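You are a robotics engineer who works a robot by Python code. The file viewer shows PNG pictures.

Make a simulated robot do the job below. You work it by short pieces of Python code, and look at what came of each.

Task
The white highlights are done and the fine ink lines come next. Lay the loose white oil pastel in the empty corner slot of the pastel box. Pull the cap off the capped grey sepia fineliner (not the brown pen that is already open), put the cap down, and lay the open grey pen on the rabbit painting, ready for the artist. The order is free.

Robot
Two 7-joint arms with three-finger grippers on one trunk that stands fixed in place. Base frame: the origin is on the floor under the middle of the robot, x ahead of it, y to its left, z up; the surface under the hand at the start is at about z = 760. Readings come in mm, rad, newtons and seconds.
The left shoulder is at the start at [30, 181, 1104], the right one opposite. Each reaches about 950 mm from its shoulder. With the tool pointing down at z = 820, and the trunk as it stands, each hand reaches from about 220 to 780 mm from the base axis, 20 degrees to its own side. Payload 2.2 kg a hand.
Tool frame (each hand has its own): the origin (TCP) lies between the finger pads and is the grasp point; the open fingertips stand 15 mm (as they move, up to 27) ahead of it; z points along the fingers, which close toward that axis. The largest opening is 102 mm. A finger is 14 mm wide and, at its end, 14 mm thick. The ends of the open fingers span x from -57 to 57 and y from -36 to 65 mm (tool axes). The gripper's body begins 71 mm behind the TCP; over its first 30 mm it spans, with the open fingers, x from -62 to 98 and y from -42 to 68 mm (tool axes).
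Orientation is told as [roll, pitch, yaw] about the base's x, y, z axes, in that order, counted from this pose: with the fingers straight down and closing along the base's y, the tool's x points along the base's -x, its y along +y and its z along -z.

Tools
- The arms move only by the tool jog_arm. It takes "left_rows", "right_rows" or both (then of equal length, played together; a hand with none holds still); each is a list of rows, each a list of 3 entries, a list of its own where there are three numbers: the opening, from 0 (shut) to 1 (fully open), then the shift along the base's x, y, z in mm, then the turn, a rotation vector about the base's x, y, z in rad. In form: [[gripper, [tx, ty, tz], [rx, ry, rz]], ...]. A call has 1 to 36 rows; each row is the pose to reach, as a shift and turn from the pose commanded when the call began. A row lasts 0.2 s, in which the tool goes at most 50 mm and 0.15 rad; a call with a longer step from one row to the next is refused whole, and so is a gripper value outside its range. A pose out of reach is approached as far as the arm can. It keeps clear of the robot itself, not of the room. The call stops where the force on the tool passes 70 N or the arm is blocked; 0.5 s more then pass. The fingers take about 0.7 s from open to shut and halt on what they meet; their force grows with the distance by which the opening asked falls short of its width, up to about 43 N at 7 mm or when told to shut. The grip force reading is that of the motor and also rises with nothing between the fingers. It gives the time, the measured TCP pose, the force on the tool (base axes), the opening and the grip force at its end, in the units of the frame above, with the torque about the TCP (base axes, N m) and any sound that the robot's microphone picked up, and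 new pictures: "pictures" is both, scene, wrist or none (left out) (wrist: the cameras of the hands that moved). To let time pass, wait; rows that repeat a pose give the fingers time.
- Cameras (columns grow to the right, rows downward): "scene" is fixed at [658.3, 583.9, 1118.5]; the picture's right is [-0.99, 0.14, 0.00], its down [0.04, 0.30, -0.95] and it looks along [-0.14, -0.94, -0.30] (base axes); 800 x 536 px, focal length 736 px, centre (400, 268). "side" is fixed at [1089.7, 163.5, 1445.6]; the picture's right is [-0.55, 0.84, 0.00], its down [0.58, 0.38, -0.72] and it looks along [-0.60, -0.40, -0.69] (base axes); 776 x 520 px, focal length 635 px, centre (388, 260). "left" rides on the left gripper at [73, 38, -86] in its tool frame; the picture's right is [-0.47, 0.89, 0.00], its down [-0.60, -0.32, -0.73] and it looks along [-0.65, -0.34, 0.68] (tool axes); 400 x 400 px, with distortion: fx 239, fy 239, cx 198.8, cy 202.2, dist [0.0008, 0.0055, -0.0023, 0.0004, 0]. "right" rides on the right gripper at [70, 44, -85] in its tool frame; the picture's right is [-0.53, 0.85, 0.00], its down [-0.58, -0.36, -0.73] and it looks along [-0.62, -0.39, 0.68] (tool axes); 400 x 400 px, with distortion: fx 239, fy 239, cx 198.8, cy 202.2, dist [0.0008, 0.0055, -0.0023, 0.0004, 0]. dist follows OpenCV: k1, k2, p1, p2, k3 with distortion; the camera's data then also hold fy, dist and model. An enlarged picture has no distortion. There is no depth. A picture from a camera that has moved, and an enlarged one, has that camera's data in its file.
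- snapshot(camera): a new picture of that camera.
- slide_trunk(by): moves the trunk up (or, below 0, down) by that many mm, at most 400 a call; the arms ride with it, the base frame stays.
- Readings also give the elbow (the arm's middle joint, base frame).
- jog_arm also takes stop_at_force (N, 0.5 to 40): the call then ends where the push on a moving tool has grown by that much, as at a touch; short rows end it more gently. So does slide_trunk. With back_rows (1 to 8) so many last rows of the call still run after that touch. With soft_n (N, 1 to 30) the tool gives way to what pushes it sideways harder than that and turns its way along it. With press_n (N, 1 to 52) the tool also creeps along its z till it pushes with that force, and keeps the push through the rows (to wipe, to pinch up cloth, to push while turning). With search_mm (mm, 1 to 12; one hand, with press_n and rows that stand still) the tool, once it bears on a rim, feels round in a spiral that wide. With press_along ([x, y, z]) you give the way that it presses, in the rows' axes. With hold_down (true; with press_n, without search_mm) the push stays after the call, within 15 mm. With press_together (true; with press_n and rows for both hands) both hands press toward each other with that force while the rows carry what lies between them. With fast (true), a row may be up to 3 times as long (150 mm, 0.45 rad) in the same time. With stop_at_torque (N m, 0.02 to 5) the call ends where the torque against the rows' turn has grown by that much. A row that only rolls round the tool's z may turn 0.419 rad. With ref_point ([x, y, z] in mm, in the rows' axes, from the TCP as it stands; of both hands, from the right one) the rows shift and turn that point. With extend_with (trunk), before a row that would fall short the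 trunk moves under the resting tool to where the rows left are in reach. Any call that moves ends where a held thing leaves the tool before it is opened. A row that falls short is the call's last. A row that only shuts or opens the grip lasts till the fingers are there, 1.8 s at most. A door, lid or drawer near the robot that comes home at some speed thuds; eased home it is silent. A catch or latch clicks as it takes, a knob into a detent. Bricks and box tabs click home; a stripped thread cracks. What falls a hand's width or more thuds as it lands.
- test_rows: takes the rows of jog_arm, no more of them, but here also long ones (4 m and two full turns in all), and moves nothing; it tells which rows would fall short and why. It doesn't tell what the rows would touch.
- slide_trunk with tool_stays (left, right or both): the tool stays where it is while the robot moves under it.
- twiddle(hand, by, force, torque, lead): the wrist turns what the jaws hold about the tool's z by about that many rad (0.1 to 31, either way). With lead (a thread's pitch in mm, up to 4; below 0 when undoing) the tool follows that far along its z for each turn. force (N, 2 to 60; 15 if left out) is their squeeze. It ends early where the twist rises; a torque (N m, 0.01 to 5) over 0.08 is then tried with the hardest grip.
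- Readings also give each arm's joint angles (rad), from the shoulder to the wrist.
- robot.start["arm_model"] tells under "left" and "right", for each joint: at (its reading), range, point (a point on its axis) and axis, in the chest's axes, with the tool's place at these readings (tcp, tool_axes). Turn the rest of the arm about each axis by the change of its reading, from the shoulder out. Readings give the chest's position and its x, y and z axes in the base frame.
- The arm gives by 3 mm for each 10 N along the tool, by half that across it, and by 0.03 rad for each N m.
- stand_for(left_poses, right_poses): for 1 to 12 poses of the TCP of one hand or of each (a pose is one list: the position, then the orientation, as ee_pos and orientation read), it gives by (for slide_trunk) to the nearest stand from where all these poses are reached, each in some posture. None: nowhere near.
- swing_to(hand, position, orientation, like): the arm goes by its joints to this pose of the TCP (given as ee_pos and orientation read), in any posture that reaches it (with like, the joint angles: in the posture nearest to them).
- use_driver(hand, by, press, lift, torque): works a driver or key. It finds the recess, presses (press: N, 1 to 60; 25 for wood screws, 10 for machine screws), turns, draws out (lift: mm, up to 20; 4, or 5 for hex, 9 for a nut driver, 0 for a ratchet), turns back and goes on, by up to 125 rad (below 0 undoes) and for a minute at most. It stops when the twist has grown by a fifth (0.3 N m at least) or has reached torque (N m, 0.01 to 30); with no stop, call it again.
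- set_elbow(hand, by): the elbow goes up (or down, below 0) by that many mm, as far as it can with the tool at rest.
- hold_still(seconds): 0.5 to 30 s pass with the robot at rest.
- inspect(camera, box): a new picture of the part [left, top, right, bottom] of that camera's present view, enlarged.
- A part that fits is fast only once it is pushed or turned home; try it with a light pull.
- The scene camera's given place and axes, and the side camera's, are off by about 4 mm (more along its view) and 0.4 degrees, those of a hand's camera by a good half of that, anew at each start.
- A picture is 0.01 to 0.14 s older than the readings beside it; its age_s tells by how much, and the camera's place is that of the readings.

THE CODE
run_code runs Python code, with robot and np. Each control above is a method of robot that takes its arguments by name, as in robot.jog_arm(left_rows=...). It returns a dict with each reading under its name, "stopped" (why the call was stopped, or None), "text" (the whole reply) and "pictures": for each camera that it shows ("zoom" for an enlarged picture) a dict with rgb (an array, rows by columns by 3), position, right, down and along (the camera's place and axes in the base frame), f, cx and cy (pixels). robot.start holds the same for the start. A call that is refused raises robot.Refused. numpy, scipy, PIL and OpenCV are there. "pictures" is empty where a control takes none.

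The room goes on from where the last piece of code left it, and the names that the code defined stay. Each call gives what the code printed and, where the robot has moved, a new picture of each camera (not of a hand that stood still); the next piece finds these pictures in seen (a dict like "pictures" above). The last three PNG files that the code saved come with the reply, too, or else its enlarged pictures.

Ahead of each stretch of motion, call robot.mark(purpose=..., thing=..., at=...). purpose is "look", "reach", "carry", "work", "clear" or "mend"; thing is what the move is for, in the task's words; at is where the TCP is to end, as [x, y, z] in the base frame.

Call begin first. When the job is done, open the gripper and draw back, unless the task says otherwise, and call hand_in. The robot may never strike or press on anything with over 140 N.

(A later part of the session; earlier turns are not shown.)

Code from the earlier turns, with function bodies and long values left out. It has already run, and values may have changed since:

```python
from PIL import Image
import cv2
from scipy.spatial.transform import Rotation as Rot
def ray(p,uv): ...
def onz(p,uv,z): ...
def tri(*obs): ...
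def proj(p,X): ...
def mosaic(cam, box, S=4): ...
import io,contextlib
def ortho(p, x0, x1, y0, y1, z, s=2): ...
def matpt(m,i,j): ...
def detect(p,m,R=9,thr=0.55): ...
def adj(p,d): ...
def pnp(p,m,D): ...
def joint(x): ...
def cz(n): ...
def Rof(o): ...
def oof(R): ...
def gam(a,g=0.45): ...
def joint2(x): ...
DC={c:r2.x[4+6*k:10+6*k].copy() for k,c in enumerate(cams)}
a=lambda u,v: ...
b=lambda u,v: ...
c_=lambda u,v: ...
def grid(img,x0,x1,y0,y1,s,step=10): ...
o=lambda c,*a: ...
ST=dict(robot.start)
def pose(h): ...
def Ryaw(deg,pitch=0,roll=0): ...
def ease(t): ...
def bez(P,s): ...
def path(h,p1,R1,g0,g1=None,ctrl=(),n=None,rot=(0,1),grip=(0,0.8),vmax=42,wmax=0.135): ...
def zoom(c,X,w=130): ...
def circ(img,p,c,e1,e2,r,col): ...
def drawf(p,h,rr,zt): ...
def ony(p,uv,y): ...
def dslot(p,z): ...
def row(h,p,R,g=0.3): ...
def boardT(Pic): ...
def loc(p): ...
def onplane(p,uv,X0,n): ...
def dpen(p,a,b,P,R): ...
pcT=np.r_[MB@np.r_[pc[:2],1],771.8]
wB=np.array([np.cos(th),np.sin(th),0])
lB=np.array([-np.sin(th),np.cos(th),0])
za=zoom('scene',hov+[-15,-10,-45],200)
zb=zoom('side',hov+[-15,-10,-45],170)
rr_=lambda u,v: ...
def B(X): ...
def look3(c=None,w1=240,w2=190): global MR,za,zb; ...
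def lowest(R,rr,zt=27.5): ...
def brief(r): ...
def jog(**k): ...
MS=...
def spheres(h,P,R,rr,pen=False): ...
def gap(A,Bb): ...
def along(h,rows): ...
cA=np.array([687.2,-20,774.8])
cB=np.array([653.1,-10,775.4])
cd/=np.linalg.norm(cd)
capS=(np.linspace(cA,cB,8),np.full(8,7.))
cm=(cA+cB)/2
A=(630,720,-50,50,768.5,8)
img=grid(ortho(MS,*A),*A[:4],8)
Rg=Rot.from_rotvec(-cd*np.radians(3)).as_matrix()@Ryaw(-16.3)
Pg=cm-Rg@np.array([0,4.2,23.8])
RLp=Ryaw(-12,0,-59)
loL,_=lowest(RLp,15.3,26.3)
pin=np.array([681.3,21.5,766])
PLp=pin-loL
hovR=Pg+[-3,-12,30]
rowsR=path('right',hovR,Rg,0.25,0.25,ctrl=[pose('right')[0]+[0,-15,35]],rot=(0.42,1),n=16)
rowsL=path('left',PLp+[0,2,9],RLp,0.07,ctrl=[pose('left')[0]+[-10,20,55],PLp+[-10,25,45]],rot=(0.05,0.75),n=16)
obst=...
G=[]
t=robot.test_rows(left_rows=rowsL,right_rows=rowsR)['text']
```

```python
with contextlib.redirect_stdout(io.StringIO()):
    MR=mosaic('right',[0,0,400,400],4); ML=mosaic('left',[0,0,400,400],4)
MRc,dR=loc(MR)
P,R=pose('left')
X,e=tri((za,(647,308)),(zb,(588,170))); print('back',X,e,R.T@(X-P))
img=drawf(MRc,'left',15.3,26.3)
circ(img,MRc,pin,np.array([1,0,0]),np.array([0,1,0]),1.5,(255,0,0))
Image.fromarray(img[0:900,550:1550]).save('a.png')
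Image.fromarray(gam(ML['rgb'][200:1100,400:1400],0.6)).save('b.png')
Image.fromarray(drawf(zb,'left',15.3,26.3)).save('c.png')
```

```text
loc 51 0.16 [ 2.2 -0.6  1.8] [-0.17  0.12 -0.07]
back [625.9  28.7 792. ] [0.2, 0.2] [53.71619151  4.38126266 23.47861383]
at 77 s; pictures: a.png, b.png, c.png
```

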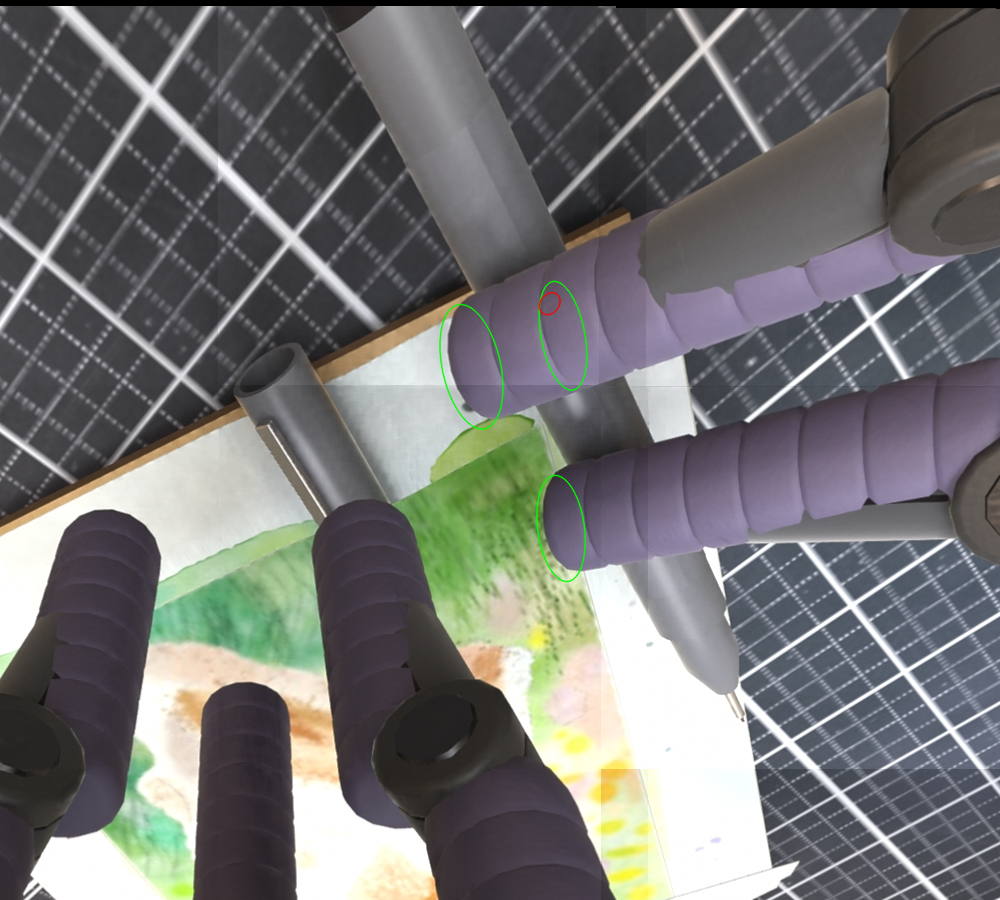

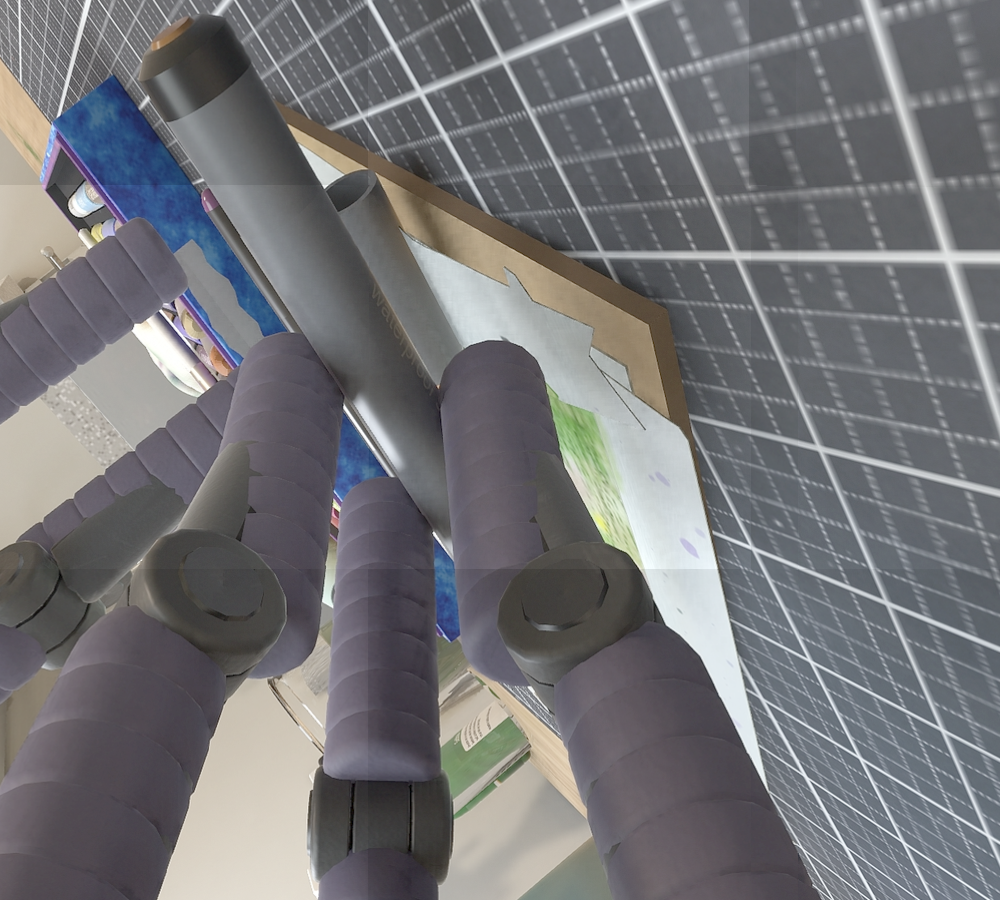

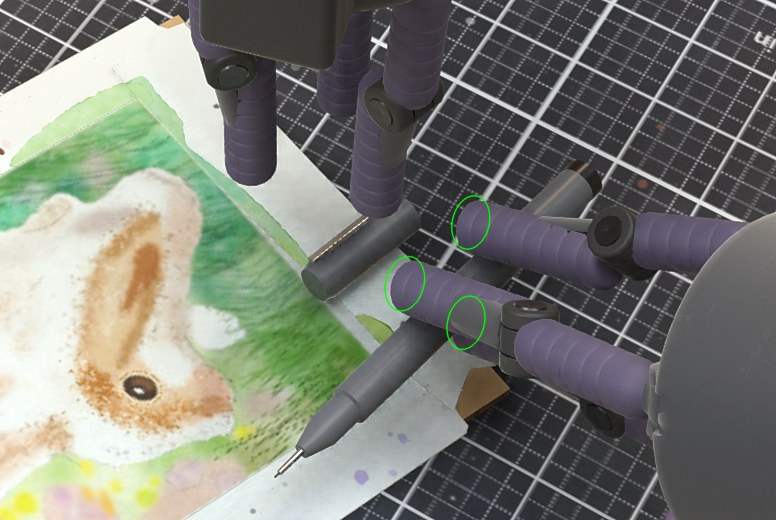

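```python
P,R=pose('left')
X,e=tri((zb,(276,476)),(MRc,(745+550,721))); print('nib',X,e,R.T@(X-P))
d=PLp+[0,-1.0,1.0]-P; print(d)
jog(left_rows=[[0.07,(d*[0.7,0.7,0.45]).tolist(),[0,0,0]],[0.07,d.tolist(),[0,0,0]]])
jog(left_rows=[[0.07,[0,0,0],[0,0,0]]]*4,press_n=11,press_along=[0,0,-1],hold_down=True)
zb=zoom('side',pcT+[-10,10,10],130)
with contextlib.redirect_stdout(io.StringIO()):
    MR=mosaic('right',[0,0,400,400],4); zl=robot.inspect(camera='left',box=[100,40,320,260])['pictures']['zoom']
MRc,dR=loc(MR)
Image.fromarray(drawf(zb,'right',19.7,27)).save('a.png');Image.fromarray(drawf(MRc,'right',19.7,27)[200:800,500:1300]).save('b.png');Image.fromarray(gam(zl['rgb'],0.6)).resize((800,800),Image.BICUBIC).save('c.png')
```

```text
nib [750.9   4.1 792.9] [0.0, 0.0] [-73.66276106   4.58288257  21.12663769]
[ 1.39911886 -3.68349619 -8.03966782]
{'stopped': None, 'time_s': 78.3, 'left_ee_pos': [684.1, 32.5, 800.9], 'left_orientation': [-1.036, 0.003, -0.211], 'left_wrist_force': [-0.7, -0.2, 0.6], 'left_width': 14.5, 'left_gripper_force': 37.8, 'right_ee_pos': [665.0, -33.4, 827.7], 'right_orientation': [0.053, -0.005, -0.279], 'right_wrist_force': [0.4, -0.6, -0.2], 'right_width': 23.5, 'right_gripper_force': 0.0}

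{'stopped': None, 'time_s': 79.3, 'left_ee_pos': [685.7, 32.3, 798.1], 'left_orientation': [-1.042, -0.002, -0.213], 'left_wrist_force': [-1.7, -0.3, 12.0], 'left_mean force': [-1.4, -0.45, 7.17], 'left_width': 14.2, 'left_gripper_force': 37.3, 'right_ee_pos': [664.9, -34.0, 826.3], 'right_orientation': [0.053, -0.005, -0.279], 'right_wrist_force': [0.1, 0.5, 0.9], 'right_mean force': [0.34, -0.36, -0.14], 'right_width': 23.5, 'right_gripper_force': 0.0}

loc 52 0.16 [ 1.4 -0.1  1.6] [-0.04  0.14 -0.2 ]
at 79 s; pictures: scene, left, side, a.png, b.png, c.png
```

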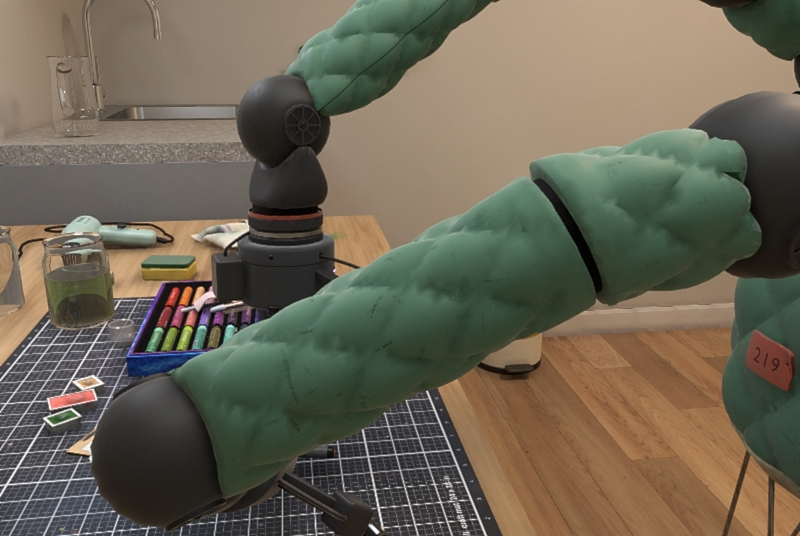

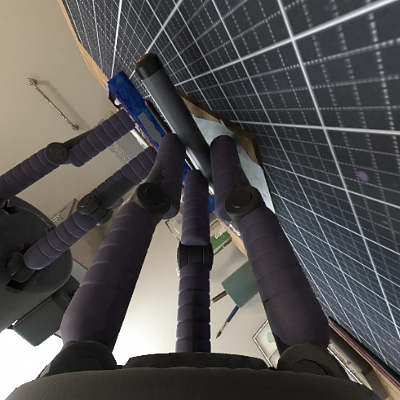

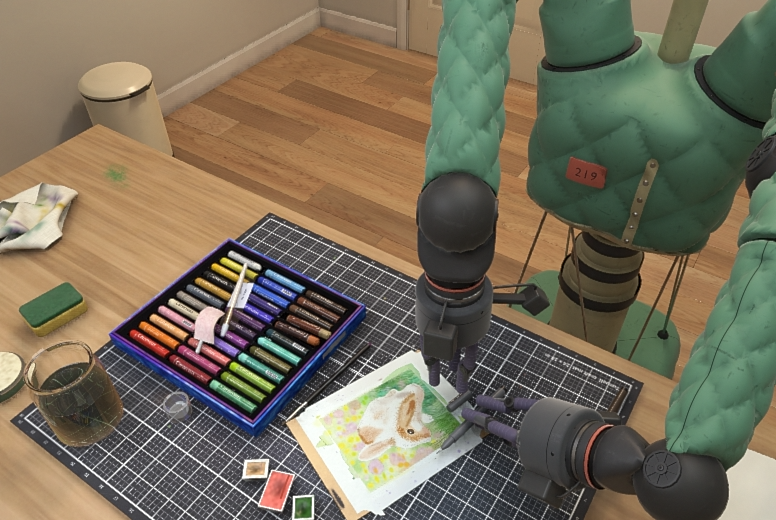

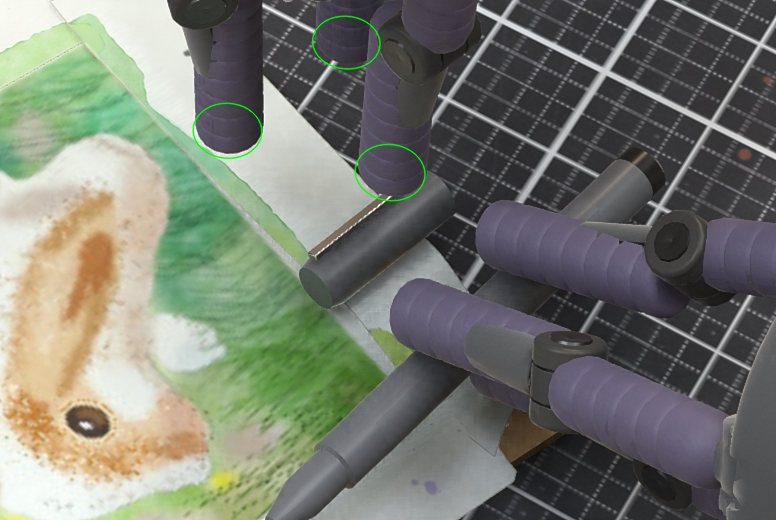

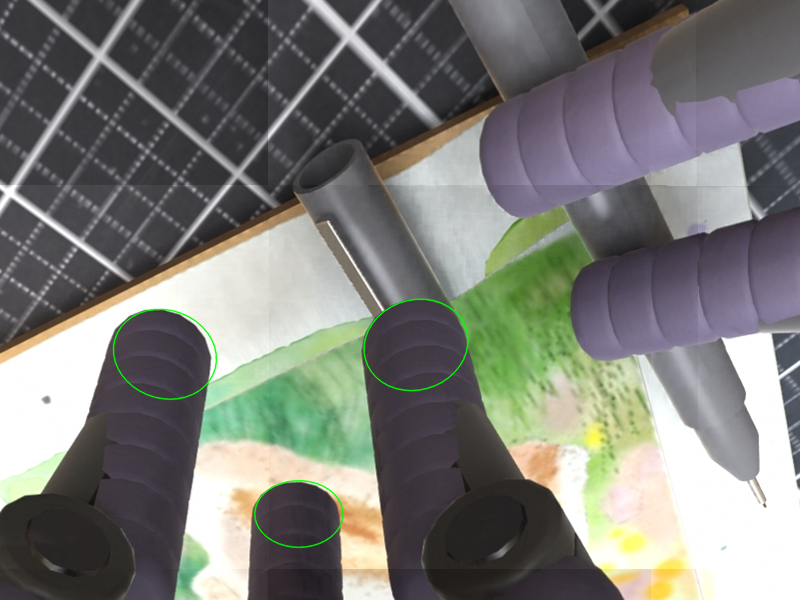

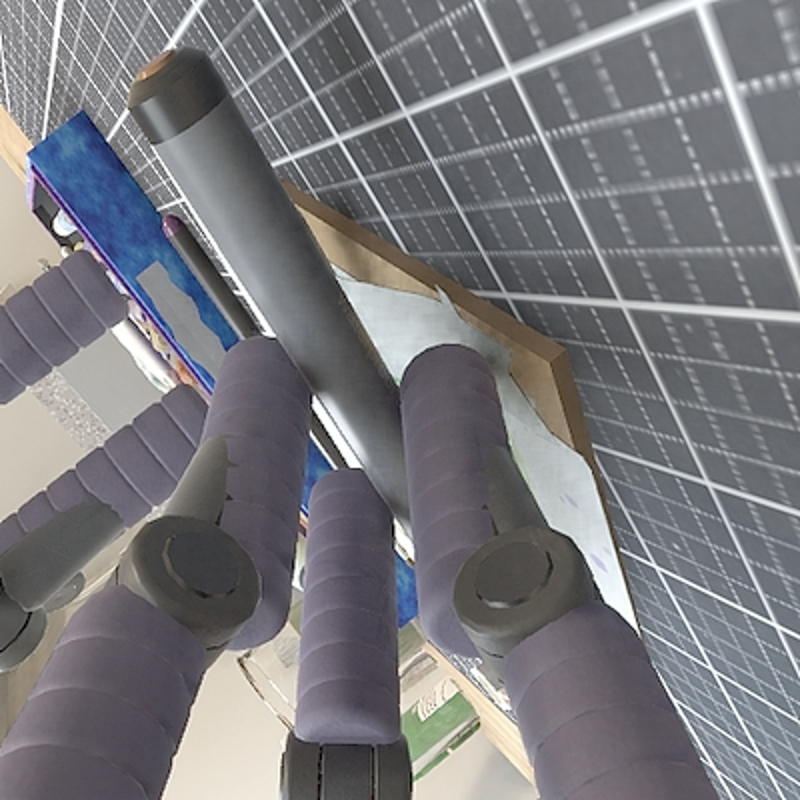

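```python
cB2,e=tri((zb,(437,192)),(MRc,(828,366))); cA2=onz(zb,(316,285),774.8); print(cB2,e,cA2.round(1),np.linalg.norm(cA2-cB2))
cd=cB2-cA2; cd[2]=0; cd/=np.linalg.norm(cd); yawc=np.degrees(np.arctan2(-cd[1],-cd[0])); print(yawc)
cm=(cA2+cB2)/2+cd*0.8; cm[2]=775
Rg=Rot.from_rotvec(-cd*np.radians(3)).as_matrix()@Ryaw(yawc); Pg=cm-Rg@np.array([0,4.2,22.3])
SLn=spheres('left',*pose('left'),15.3,True); capS=(np.linspace(cA2,cB2,8),np.full(8,5.8))
rows=path('right',Pg,Rg,0.25,0.28,ctrl=[Pg+[0,0,27],Pg+[0,0,22]],n=7,grip=(0,0.14))
G=[(gap(spheres('right',*q),SLn),gap(spheres('right',*q),capS)) for q in along('right',rows)]; print(Pg,G)
t=robot.test_rows(right_rows=rows)['text']; print(t)
```

```text
[653.5  -9.9 775.3] [0.0, 0.0] [686.7 -20.  774.8] 34.72253098580633
-16.938696946180173
[667.77905025 -19.85331809 797.04962761] [(10.5, 18.9), (5.9, 18.1), (1.4, 16.3), (-0.7, 11.0), (-1.5, 4.8), (-1.0, 1.9), (-1.1, 2.2)]
every row is in reach
at 79 s; pictures: scene, side
```

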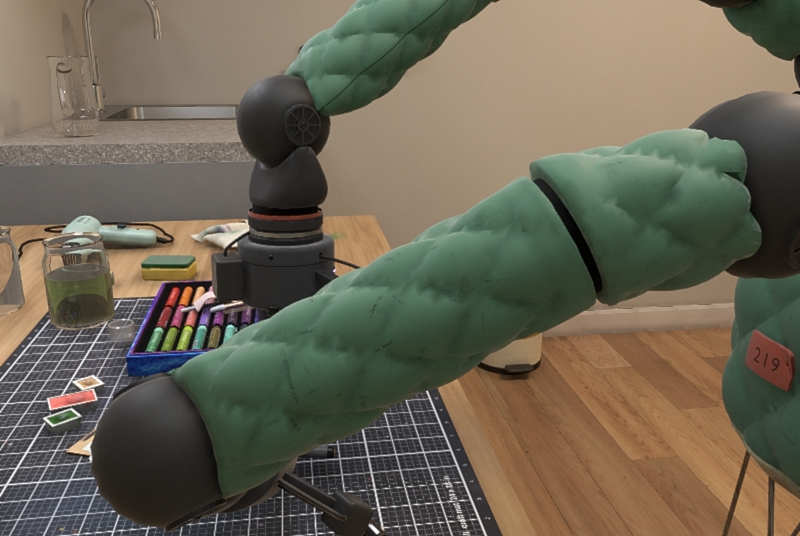

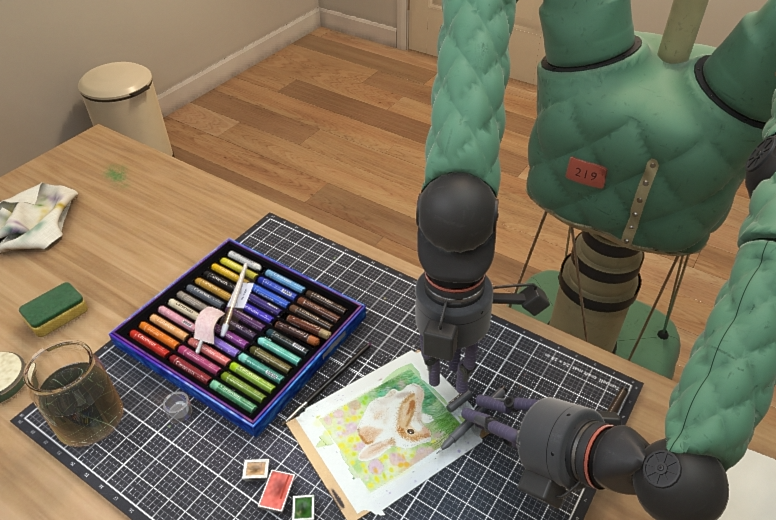

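```python
Rg=Rot.from_rotvec(-cd*np.radians(7)).as_matrix()@Ryaw(yawc); Pg=cm-Rg@np.array([0,4.8,23.0])
rows=path('right',Pg,Rg,0.25,ctrl=[Pg-27*Rg[:,2],Pg-22*Rg[:,2]],n=7,rot=(0,0.5))
G=[(gap(spheres('right',*q),SLn),gap(spheres('right',*q),capS)) for q in along('right',rows)]; print(Pg,G,lowest(Rg,19.7,27.3)[0]+Pg)
print([gap(spheres('right',Pg+cd*s-lB*s*0.2,Rg,16.5),SLn) for s in (0,4,8,16,24,36)])
Image.fromarray(drawf(zb,'left',15.3,27)).save('a.png');Image.fromarray(drawf(MRc,'left',15.3,27)[200:800,500:1300]).save('b.png')
```

```text
[667.13637059 -21.963501   797.24358864] [(12.3, 19.2), (8.9, 18.3), (5.0, 16.1), (2.3, 11.7), (2.0, 5.4), (1.7, 2.0), (1.9, 2.1)] [679.55314692 -39.75011398 768.09358026]
[4.6, 4.0, 4.1, 6.6, 11.4, 15.1]
at 79 s; pictures: a.png, b.png
```

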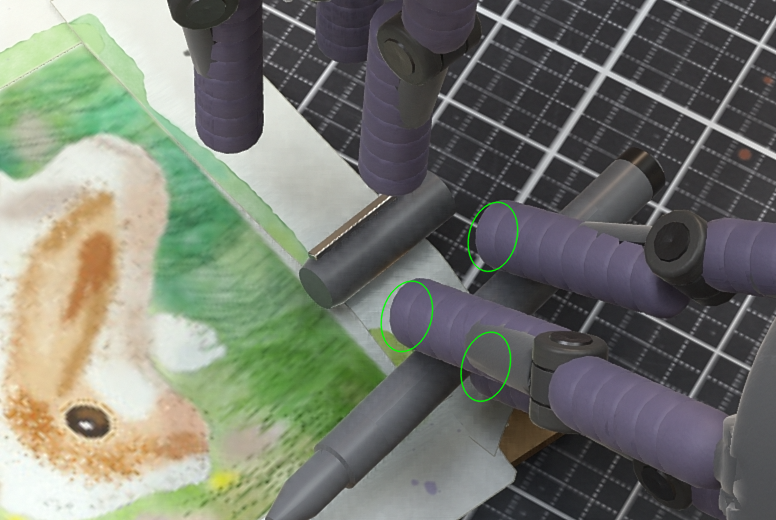

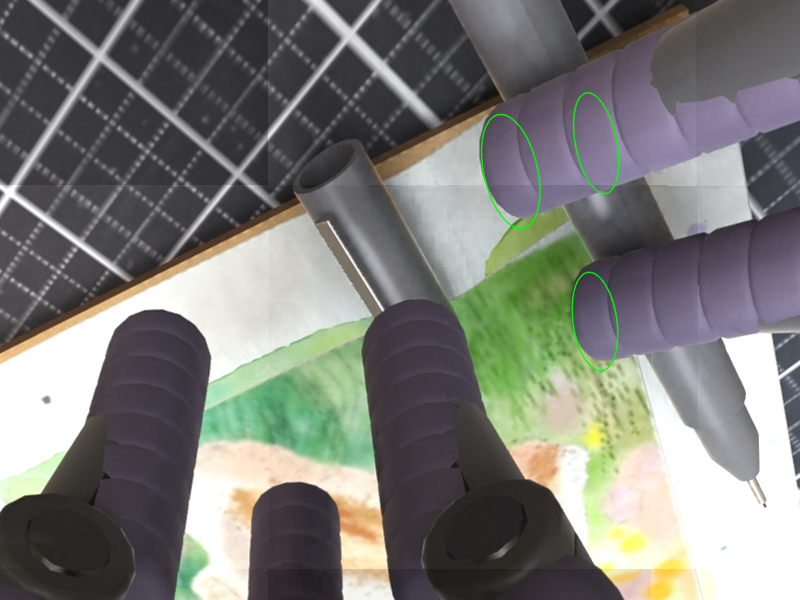

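```python
robot.mark(purpose='reach',thing='cap of the grey fineliner',at=Pg.round(1).tolist())
jog(right_rows=rows,stop_at_force=5)
def look4(rr,c=None):
    global zb,MR,MRc,zl
    zb=zoom('side',pcT+[-15,0,10] if c is None else c,150)
    with contextlib.redirect_stdout(io.StringIO()):
        MR=mosaic('right',[0,0,400,400],4); zl=robot.inspect(camera='left',box=[80,30,320,270])['pictures']['zoom']
    MRc,dR=loc(MR)
    Image.fromarray(drawf(zb,'right',rr,27)).save('a.png');Image.fromarray(MRc['rgb'][200:1000,200:1300]).save('b.png');Image.fromarray(gam(zl['rgb'],0.6)).resize((800,800),Image.BICUBIC).save('c.png')
look4(19.7)
```

```text
{'stopped': None, 'time_s': 81.4, 'left_ee_pos': [685.9, 32.5, 798.1], 'left_orientation': [-1.042, -0.002, -0.211], 'left_wrist_force': [-2.3, 0.1, 10.2], 'left_width': 14.2, 'left_gripper_force': 37.0, 'right_ee_pos': [668.0, -22.6, 799.3], 'right_orientation': [0.123, 0.006, -0.294], 'right_wrist_force': [0.3, -0.3, -1.2], 'right_width': 23.5, 'right_gripper_force': 0.0}

loc 39 0.17 [ 2.4 -0.6  1.5] [-0.13  0.03 -0.21]
at 81 s; pictures: scene, right, side, a.png, b.png, c.png
```

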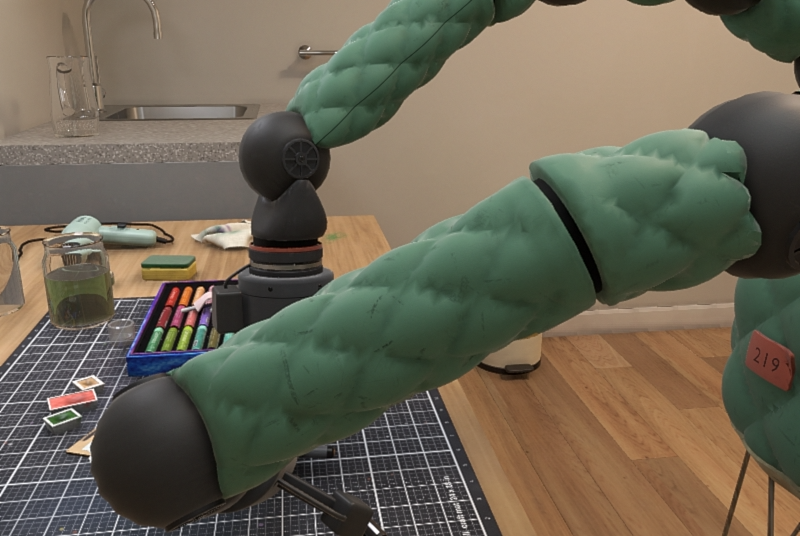

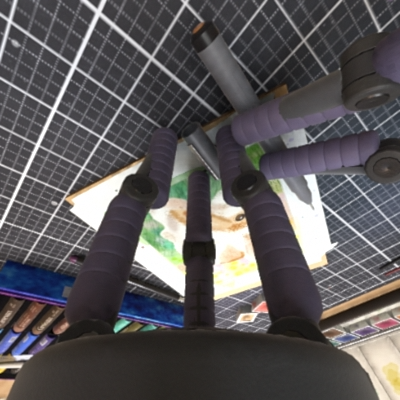

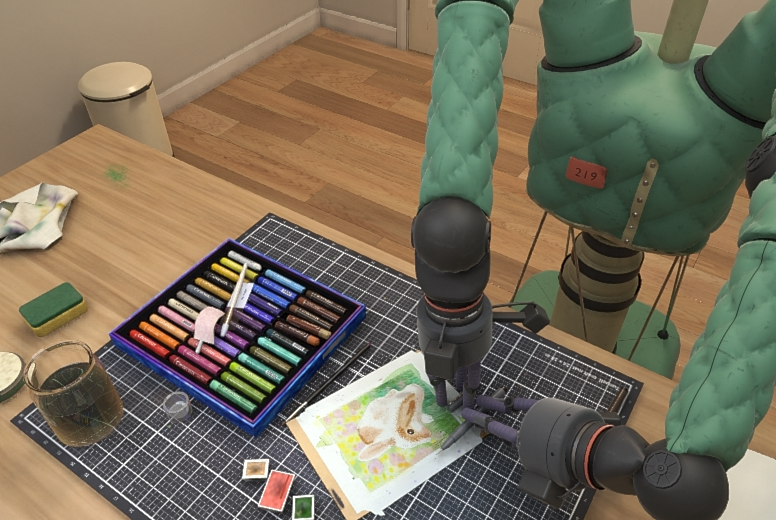

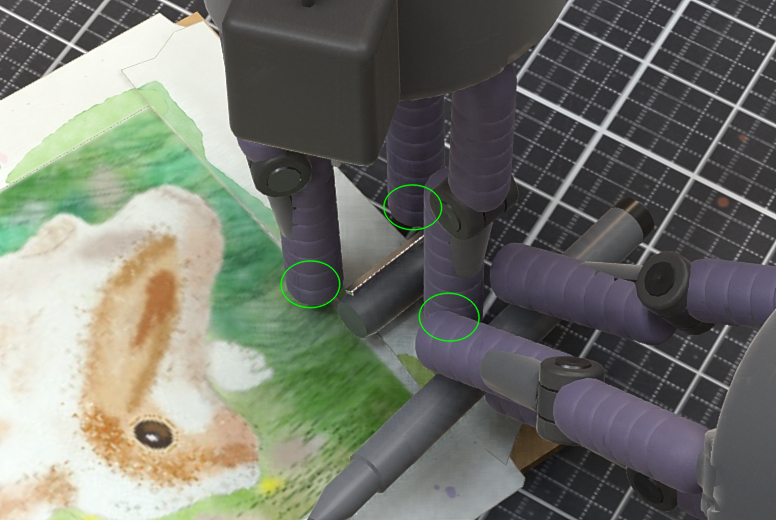

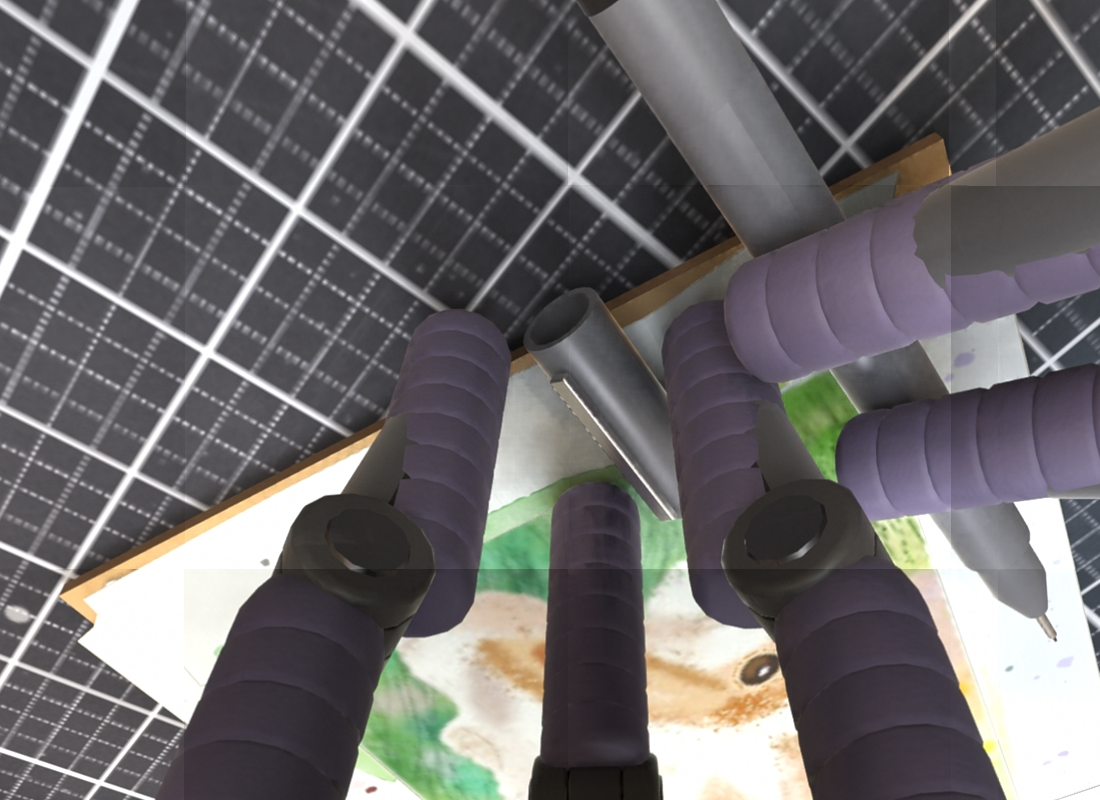

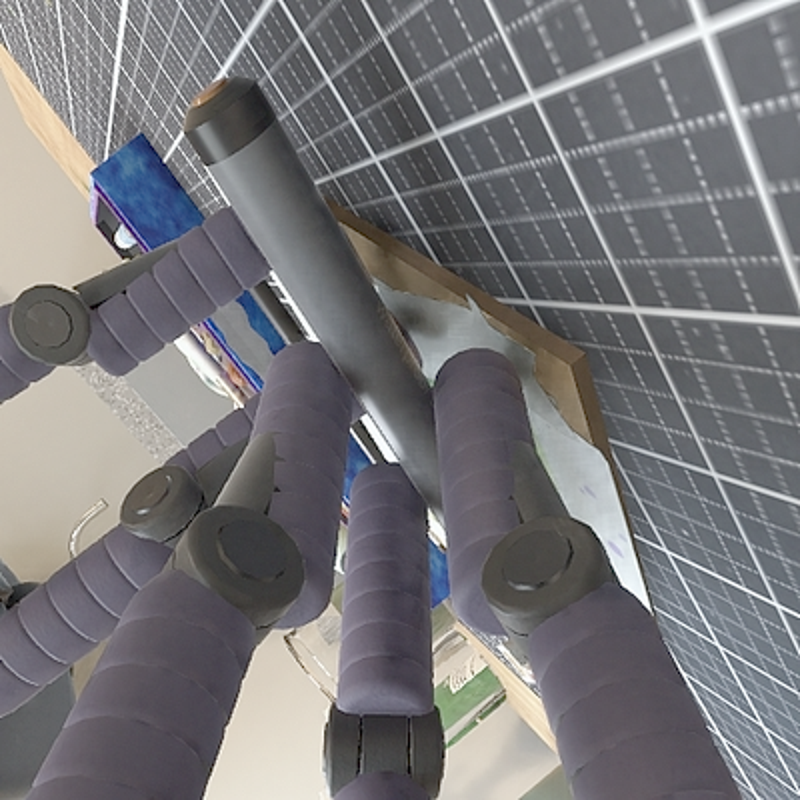

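```python
s_=(cd*0.8+[0,0.3,-2.0]).round(2).tolist()
jog(right_rows=[[0.25,s_,[0,0,0]],[0.13,s_,[0,0,0]]])
if 13.5<ST['right_width']<20 and ST['right_gripper_force']>10 and ST['left_wrist_force'][2]>7:
    P,R=pose('right'); sd=cd-0.08*lB
    robot.mark(purpose='work',thing='slide the cap off the tape strip',at=(P+sd*42).round(1).tolist())
    jog(right_rows=[[0.13,(sd*s).round(2).tolist(),[0,0,0]] for s in (1.5,4,7,10)],stop_at_force=10)
look4(16.3)
```

```text
{'stopped': None, 'time_s': 82.8, 'left_ee_pos': [686.2, 32.6, 798.1], 'left_orientation': [-1.042, -0.003, -0.211], 'left_wrist_force': [-1.8, -3.1, 10.2], 'left_width': 14.2, 'left_gripper_force': 37.3, 'right_ee_pos': [666.6, -20.8, 797.4], 'right_orientation': [0.124, 0.006, -0.293], 'right_wrist_force': [-1.0, 3.4, 3.1], 'right_width': 16.0, 'right_gripper_force': 25.3}

{'stopped': None, 'time_s': 84.4, 'left_ee_pos': [684.4, 33.3, 799.2], 'left_orientation': [-1.04, 0.001, -0.213], 'left_wrist_force': [-3.4, 1.0, 10.1], 'left_width': 14.2, 'left_gripper_force': 37.1, 'right_ee_pos': [660.9, -19.9, 798.0], 'right_orientation': [0.126, -0.005, -0.308], 'right_wrist_force': [6.5, -1.5, 1.8], 'right_width': 15.6, 'right_gripper_force': 23.1}

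loc 42 0.17 [ 1.4 -0.5  0.9] [-0.1   0.13 -0.24]
at 85 s; pictures: scene, right, side, a.png, b.png, c.png
```

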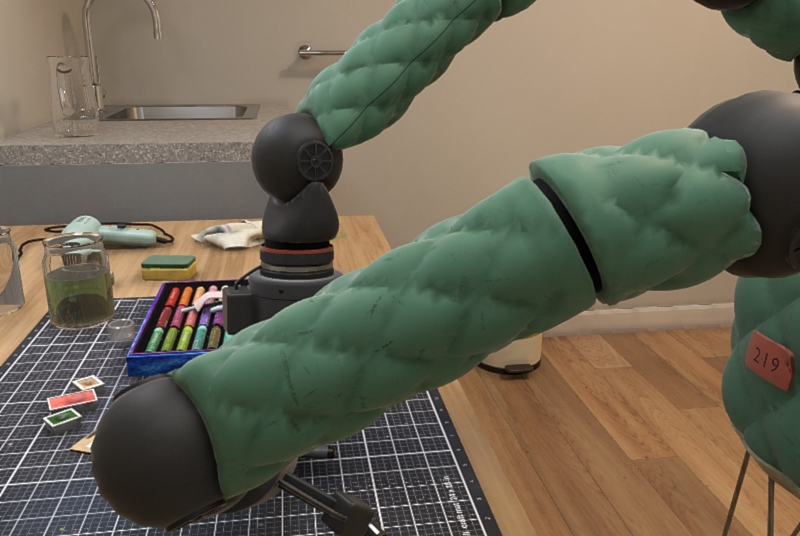

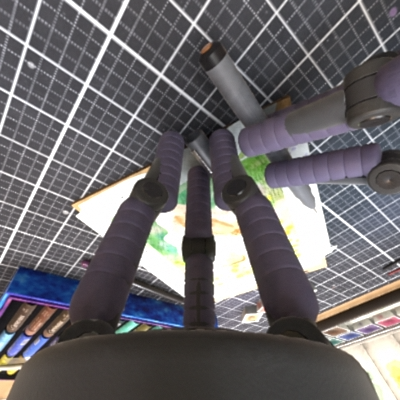

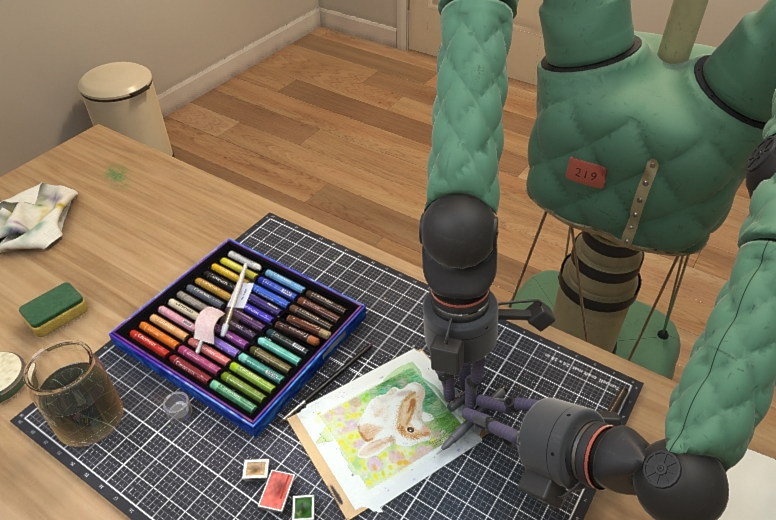

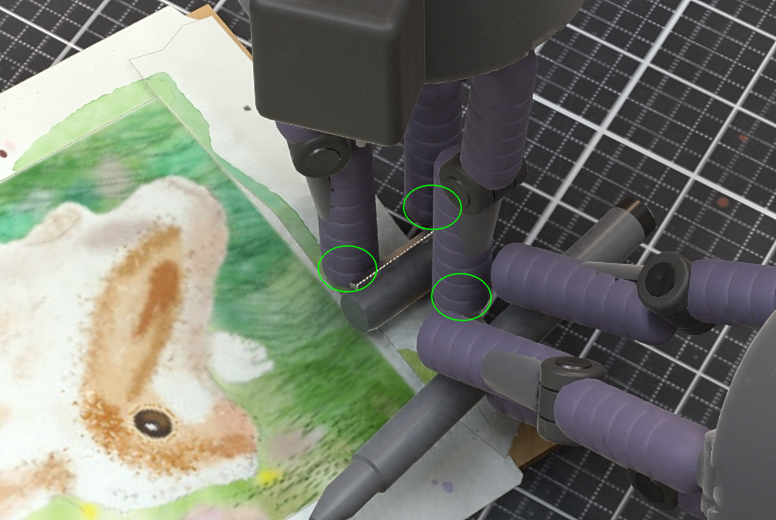

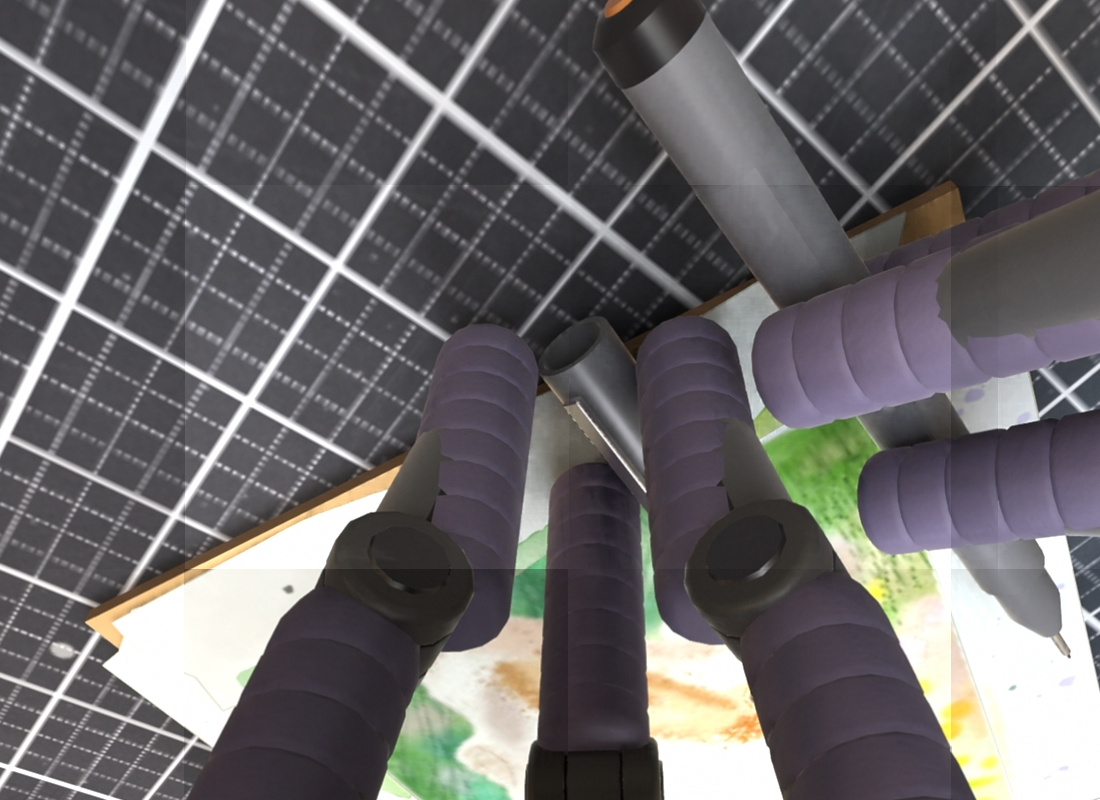

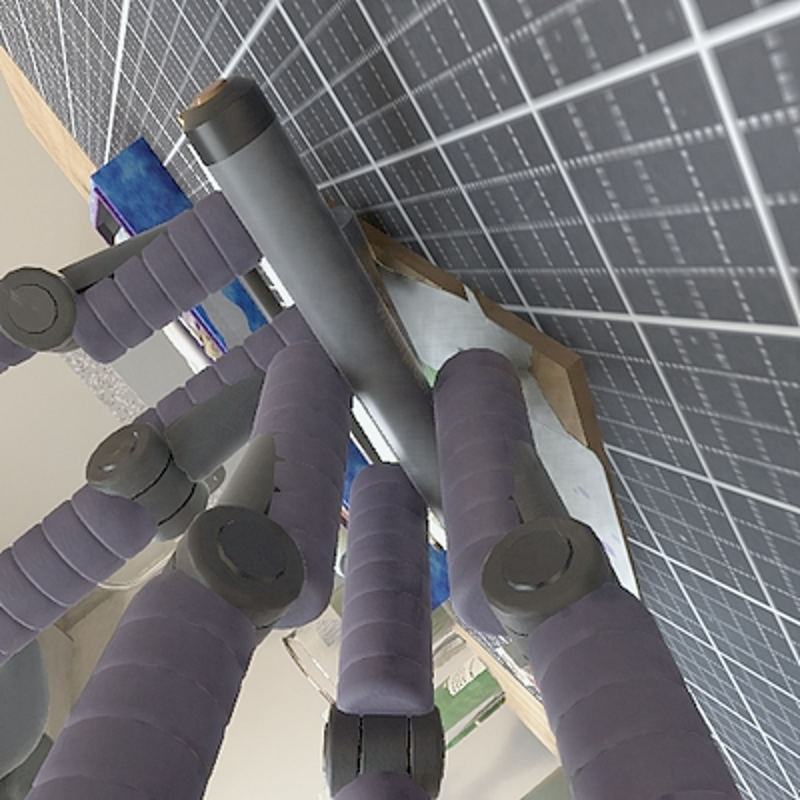

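```python
z1=zoom('side',[660,-55,770],120)
with contextlib.redirect_stdout(io.StringIO()):
    MS=adj(mosaic('side',[270,330,520,520],4),DC['side'])
MB=boardT(MS)
print('cap open end',onz(MRc,(572+200,345+200),774.5).round(1),'closed',onz(zb,(354,311),774.5).round(1))
X,e=tri((zb,(247,108)),(MRc,(488,789))); print('long spot',X,e,B(X))
Image.fromarray(z1['rgb']).save('a.png')
z2=robot.inspect(camera='right',box=[60,130,180,250])['pictures']['zoom']; z3=robot.inspect(camera='right',box=[160,115,240,195])['pictures']['zoom']
Image.fromarray(np.hstack([z2['rgb'],gam(z3['rgb'],0.7)])).resize((1600,800),Image.BICUBIC).save('b.png')
```

```text
board: inliers 710 turn -13.2 shift [ -2.  -19.4]
cap open end [649.7  -8.7 774.5] closed [685.2 -20.2 774.5]
long spot [642.7 -74.6 765.9] [0.0, 0.0] [-18.7 -70.2 765.9]
at 85 s; pictures: a.png, b.png
```

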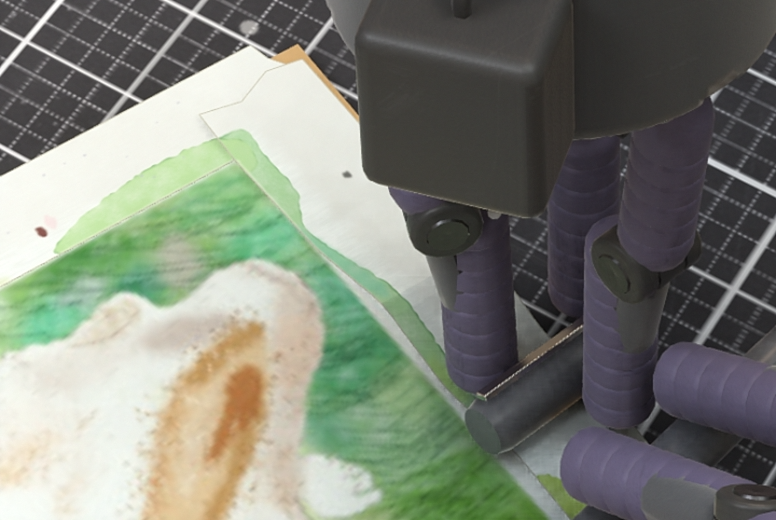

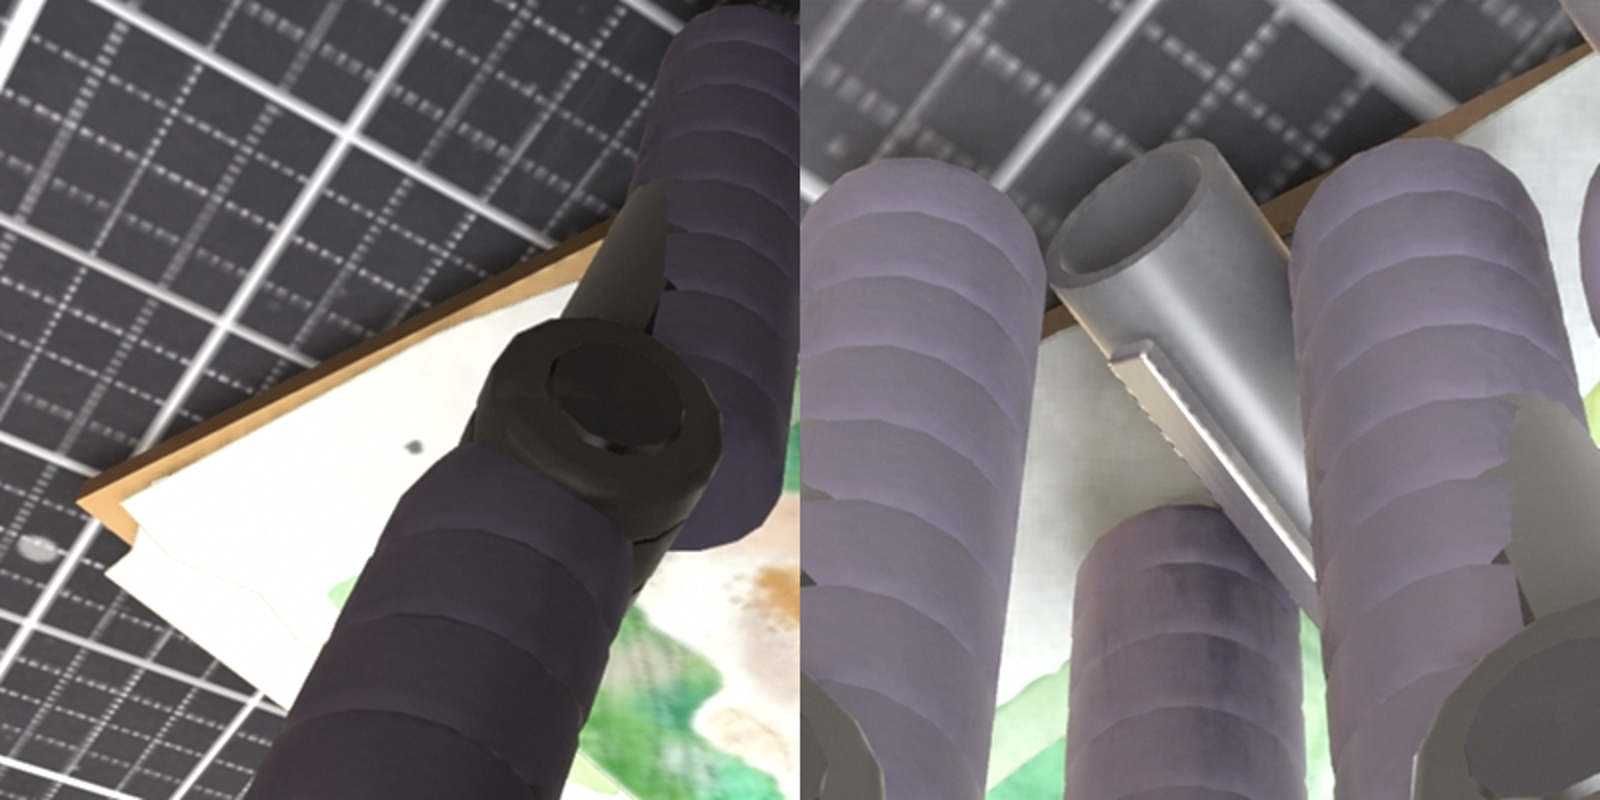

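```python
P,R=pose('right'); SLn=spheres('left',*pose('left'),15.3,True)
for ang in (-17,-25,-33,-40):
    u=np.array([np.cos(np.radians(ang)),np.sin(np.radians(ang)),0])
    print(ang,[gap(spheres('right',P+u*s,R,16.3),SLn) for s in range(0,48,4)])
u=np.array([np.cos(np.radians(-26)),np.sin(np.radians(-26)),0])
print(robot.test_rows(right_rows=[[0.1,(u*s).tolist(),[0,0,0]] for s in (15,30,46)])['text'])
```

```text
-17 [3.8, 4.9, 6.8, 7.1, 5.9, 5.4, 5.5, 6.2, 7.5, 9.5, 11.8, 14.6]
-25 [3.8, 5.3, 7.7, 8.8, 8.1, 8.2, 8.8, 10.0, 11.5, 13.6, 16.1, 18.8]
-33 [3.8, 5.8, 8.5, 10.4, 10.3, 10.9, 12.0, 13.5, 15.4, 17.6, 20.2, 23.0]
-40 [3.8, 6.2, 9.1, 11.9, 12.3, 13.2, 14.7, 16.5, 18.7, 21.1, 23.7, 26.5]
every row is in reach
at 85 s; pictures: scene, side
```

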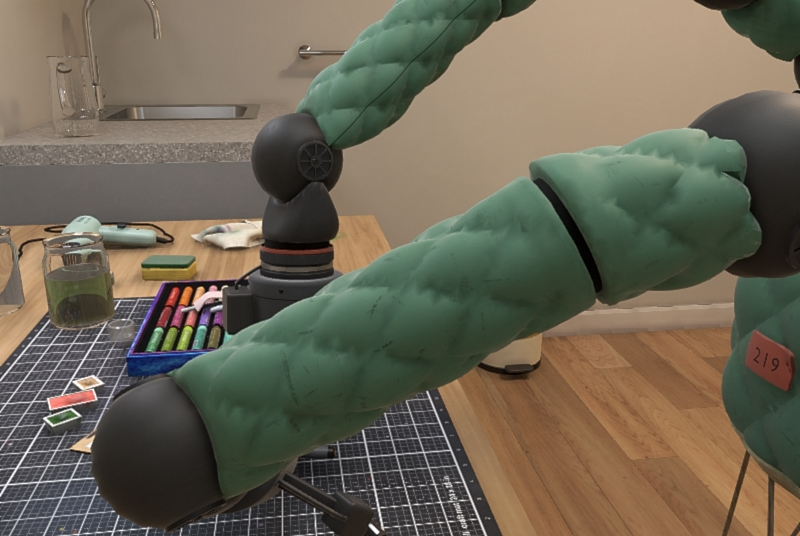

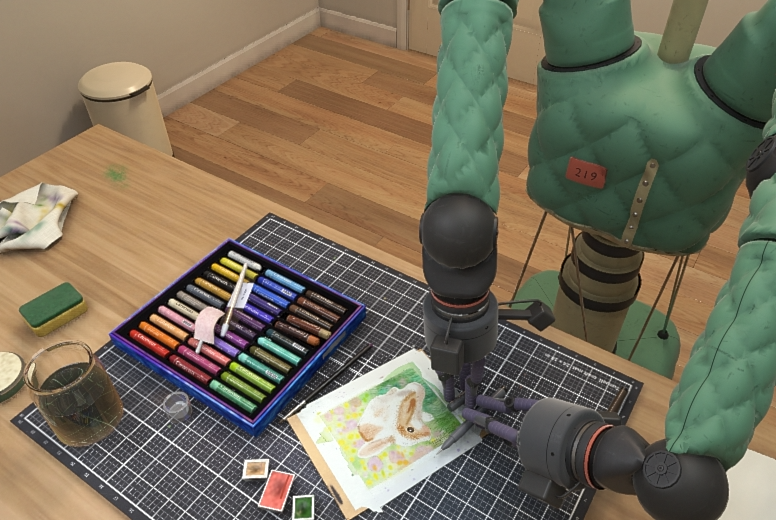

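```python
u=np.array([np.cos(np.radians(-19)),np.sin(np.radians(-19)),0])
P,R=pose('right')
robot.mark(purpose='mend',thing='slide the cap off the tape strip',at=(P+u*42).round(1).tolist())
jog(right_rows=[[0.13,(u*s+[0,0,z]).round(2).tolist(),[0,0,0]] for s,z in ((3,0.4),(6,0.8),(9,1),(12,1),(15,1))],stop_at_force=15)
look4(16.3)
print('closed end before',proj(zb,[685.2,-20.2,774.5]))
with contextlib.redirect_stdout(io.StringIO()):
    MS=adj(mosaic('side',[270,330,520,520],4),DC['side'])
MB=boardT(MS)
```

```text
{'stopped': None, 'time_s': 86.4, 'left_ee_pos': [686.4, 32.8, 799.7], 'left_orientation': [-1.04, -0.004, -0.207], 'left_wrist_force': [2.5, -1.2, 10.1], 'left_width': 14.2, 'left_gripper_force': 37.1, 'right_ee_pos': [667.6, -22.0, 796.2], 'right_orientation': [0.122, 0.012, -0.298], 'right_wrist_force': [-4.6, 3.8, 2.6], 'right_width': 13.7, 'right_gripper_force': 17.8}

loc 36 0.17 [ 2.2 -1.5  1.1] [-0.03  0.19 -0.17]
closed end before [353.9011405  311.10948871]
board: inliers 680 turn -5.1 shift [ 13.4 -11.3]
at 86 s; pictures: scene, right, side, a.png, b.png, c.png
```

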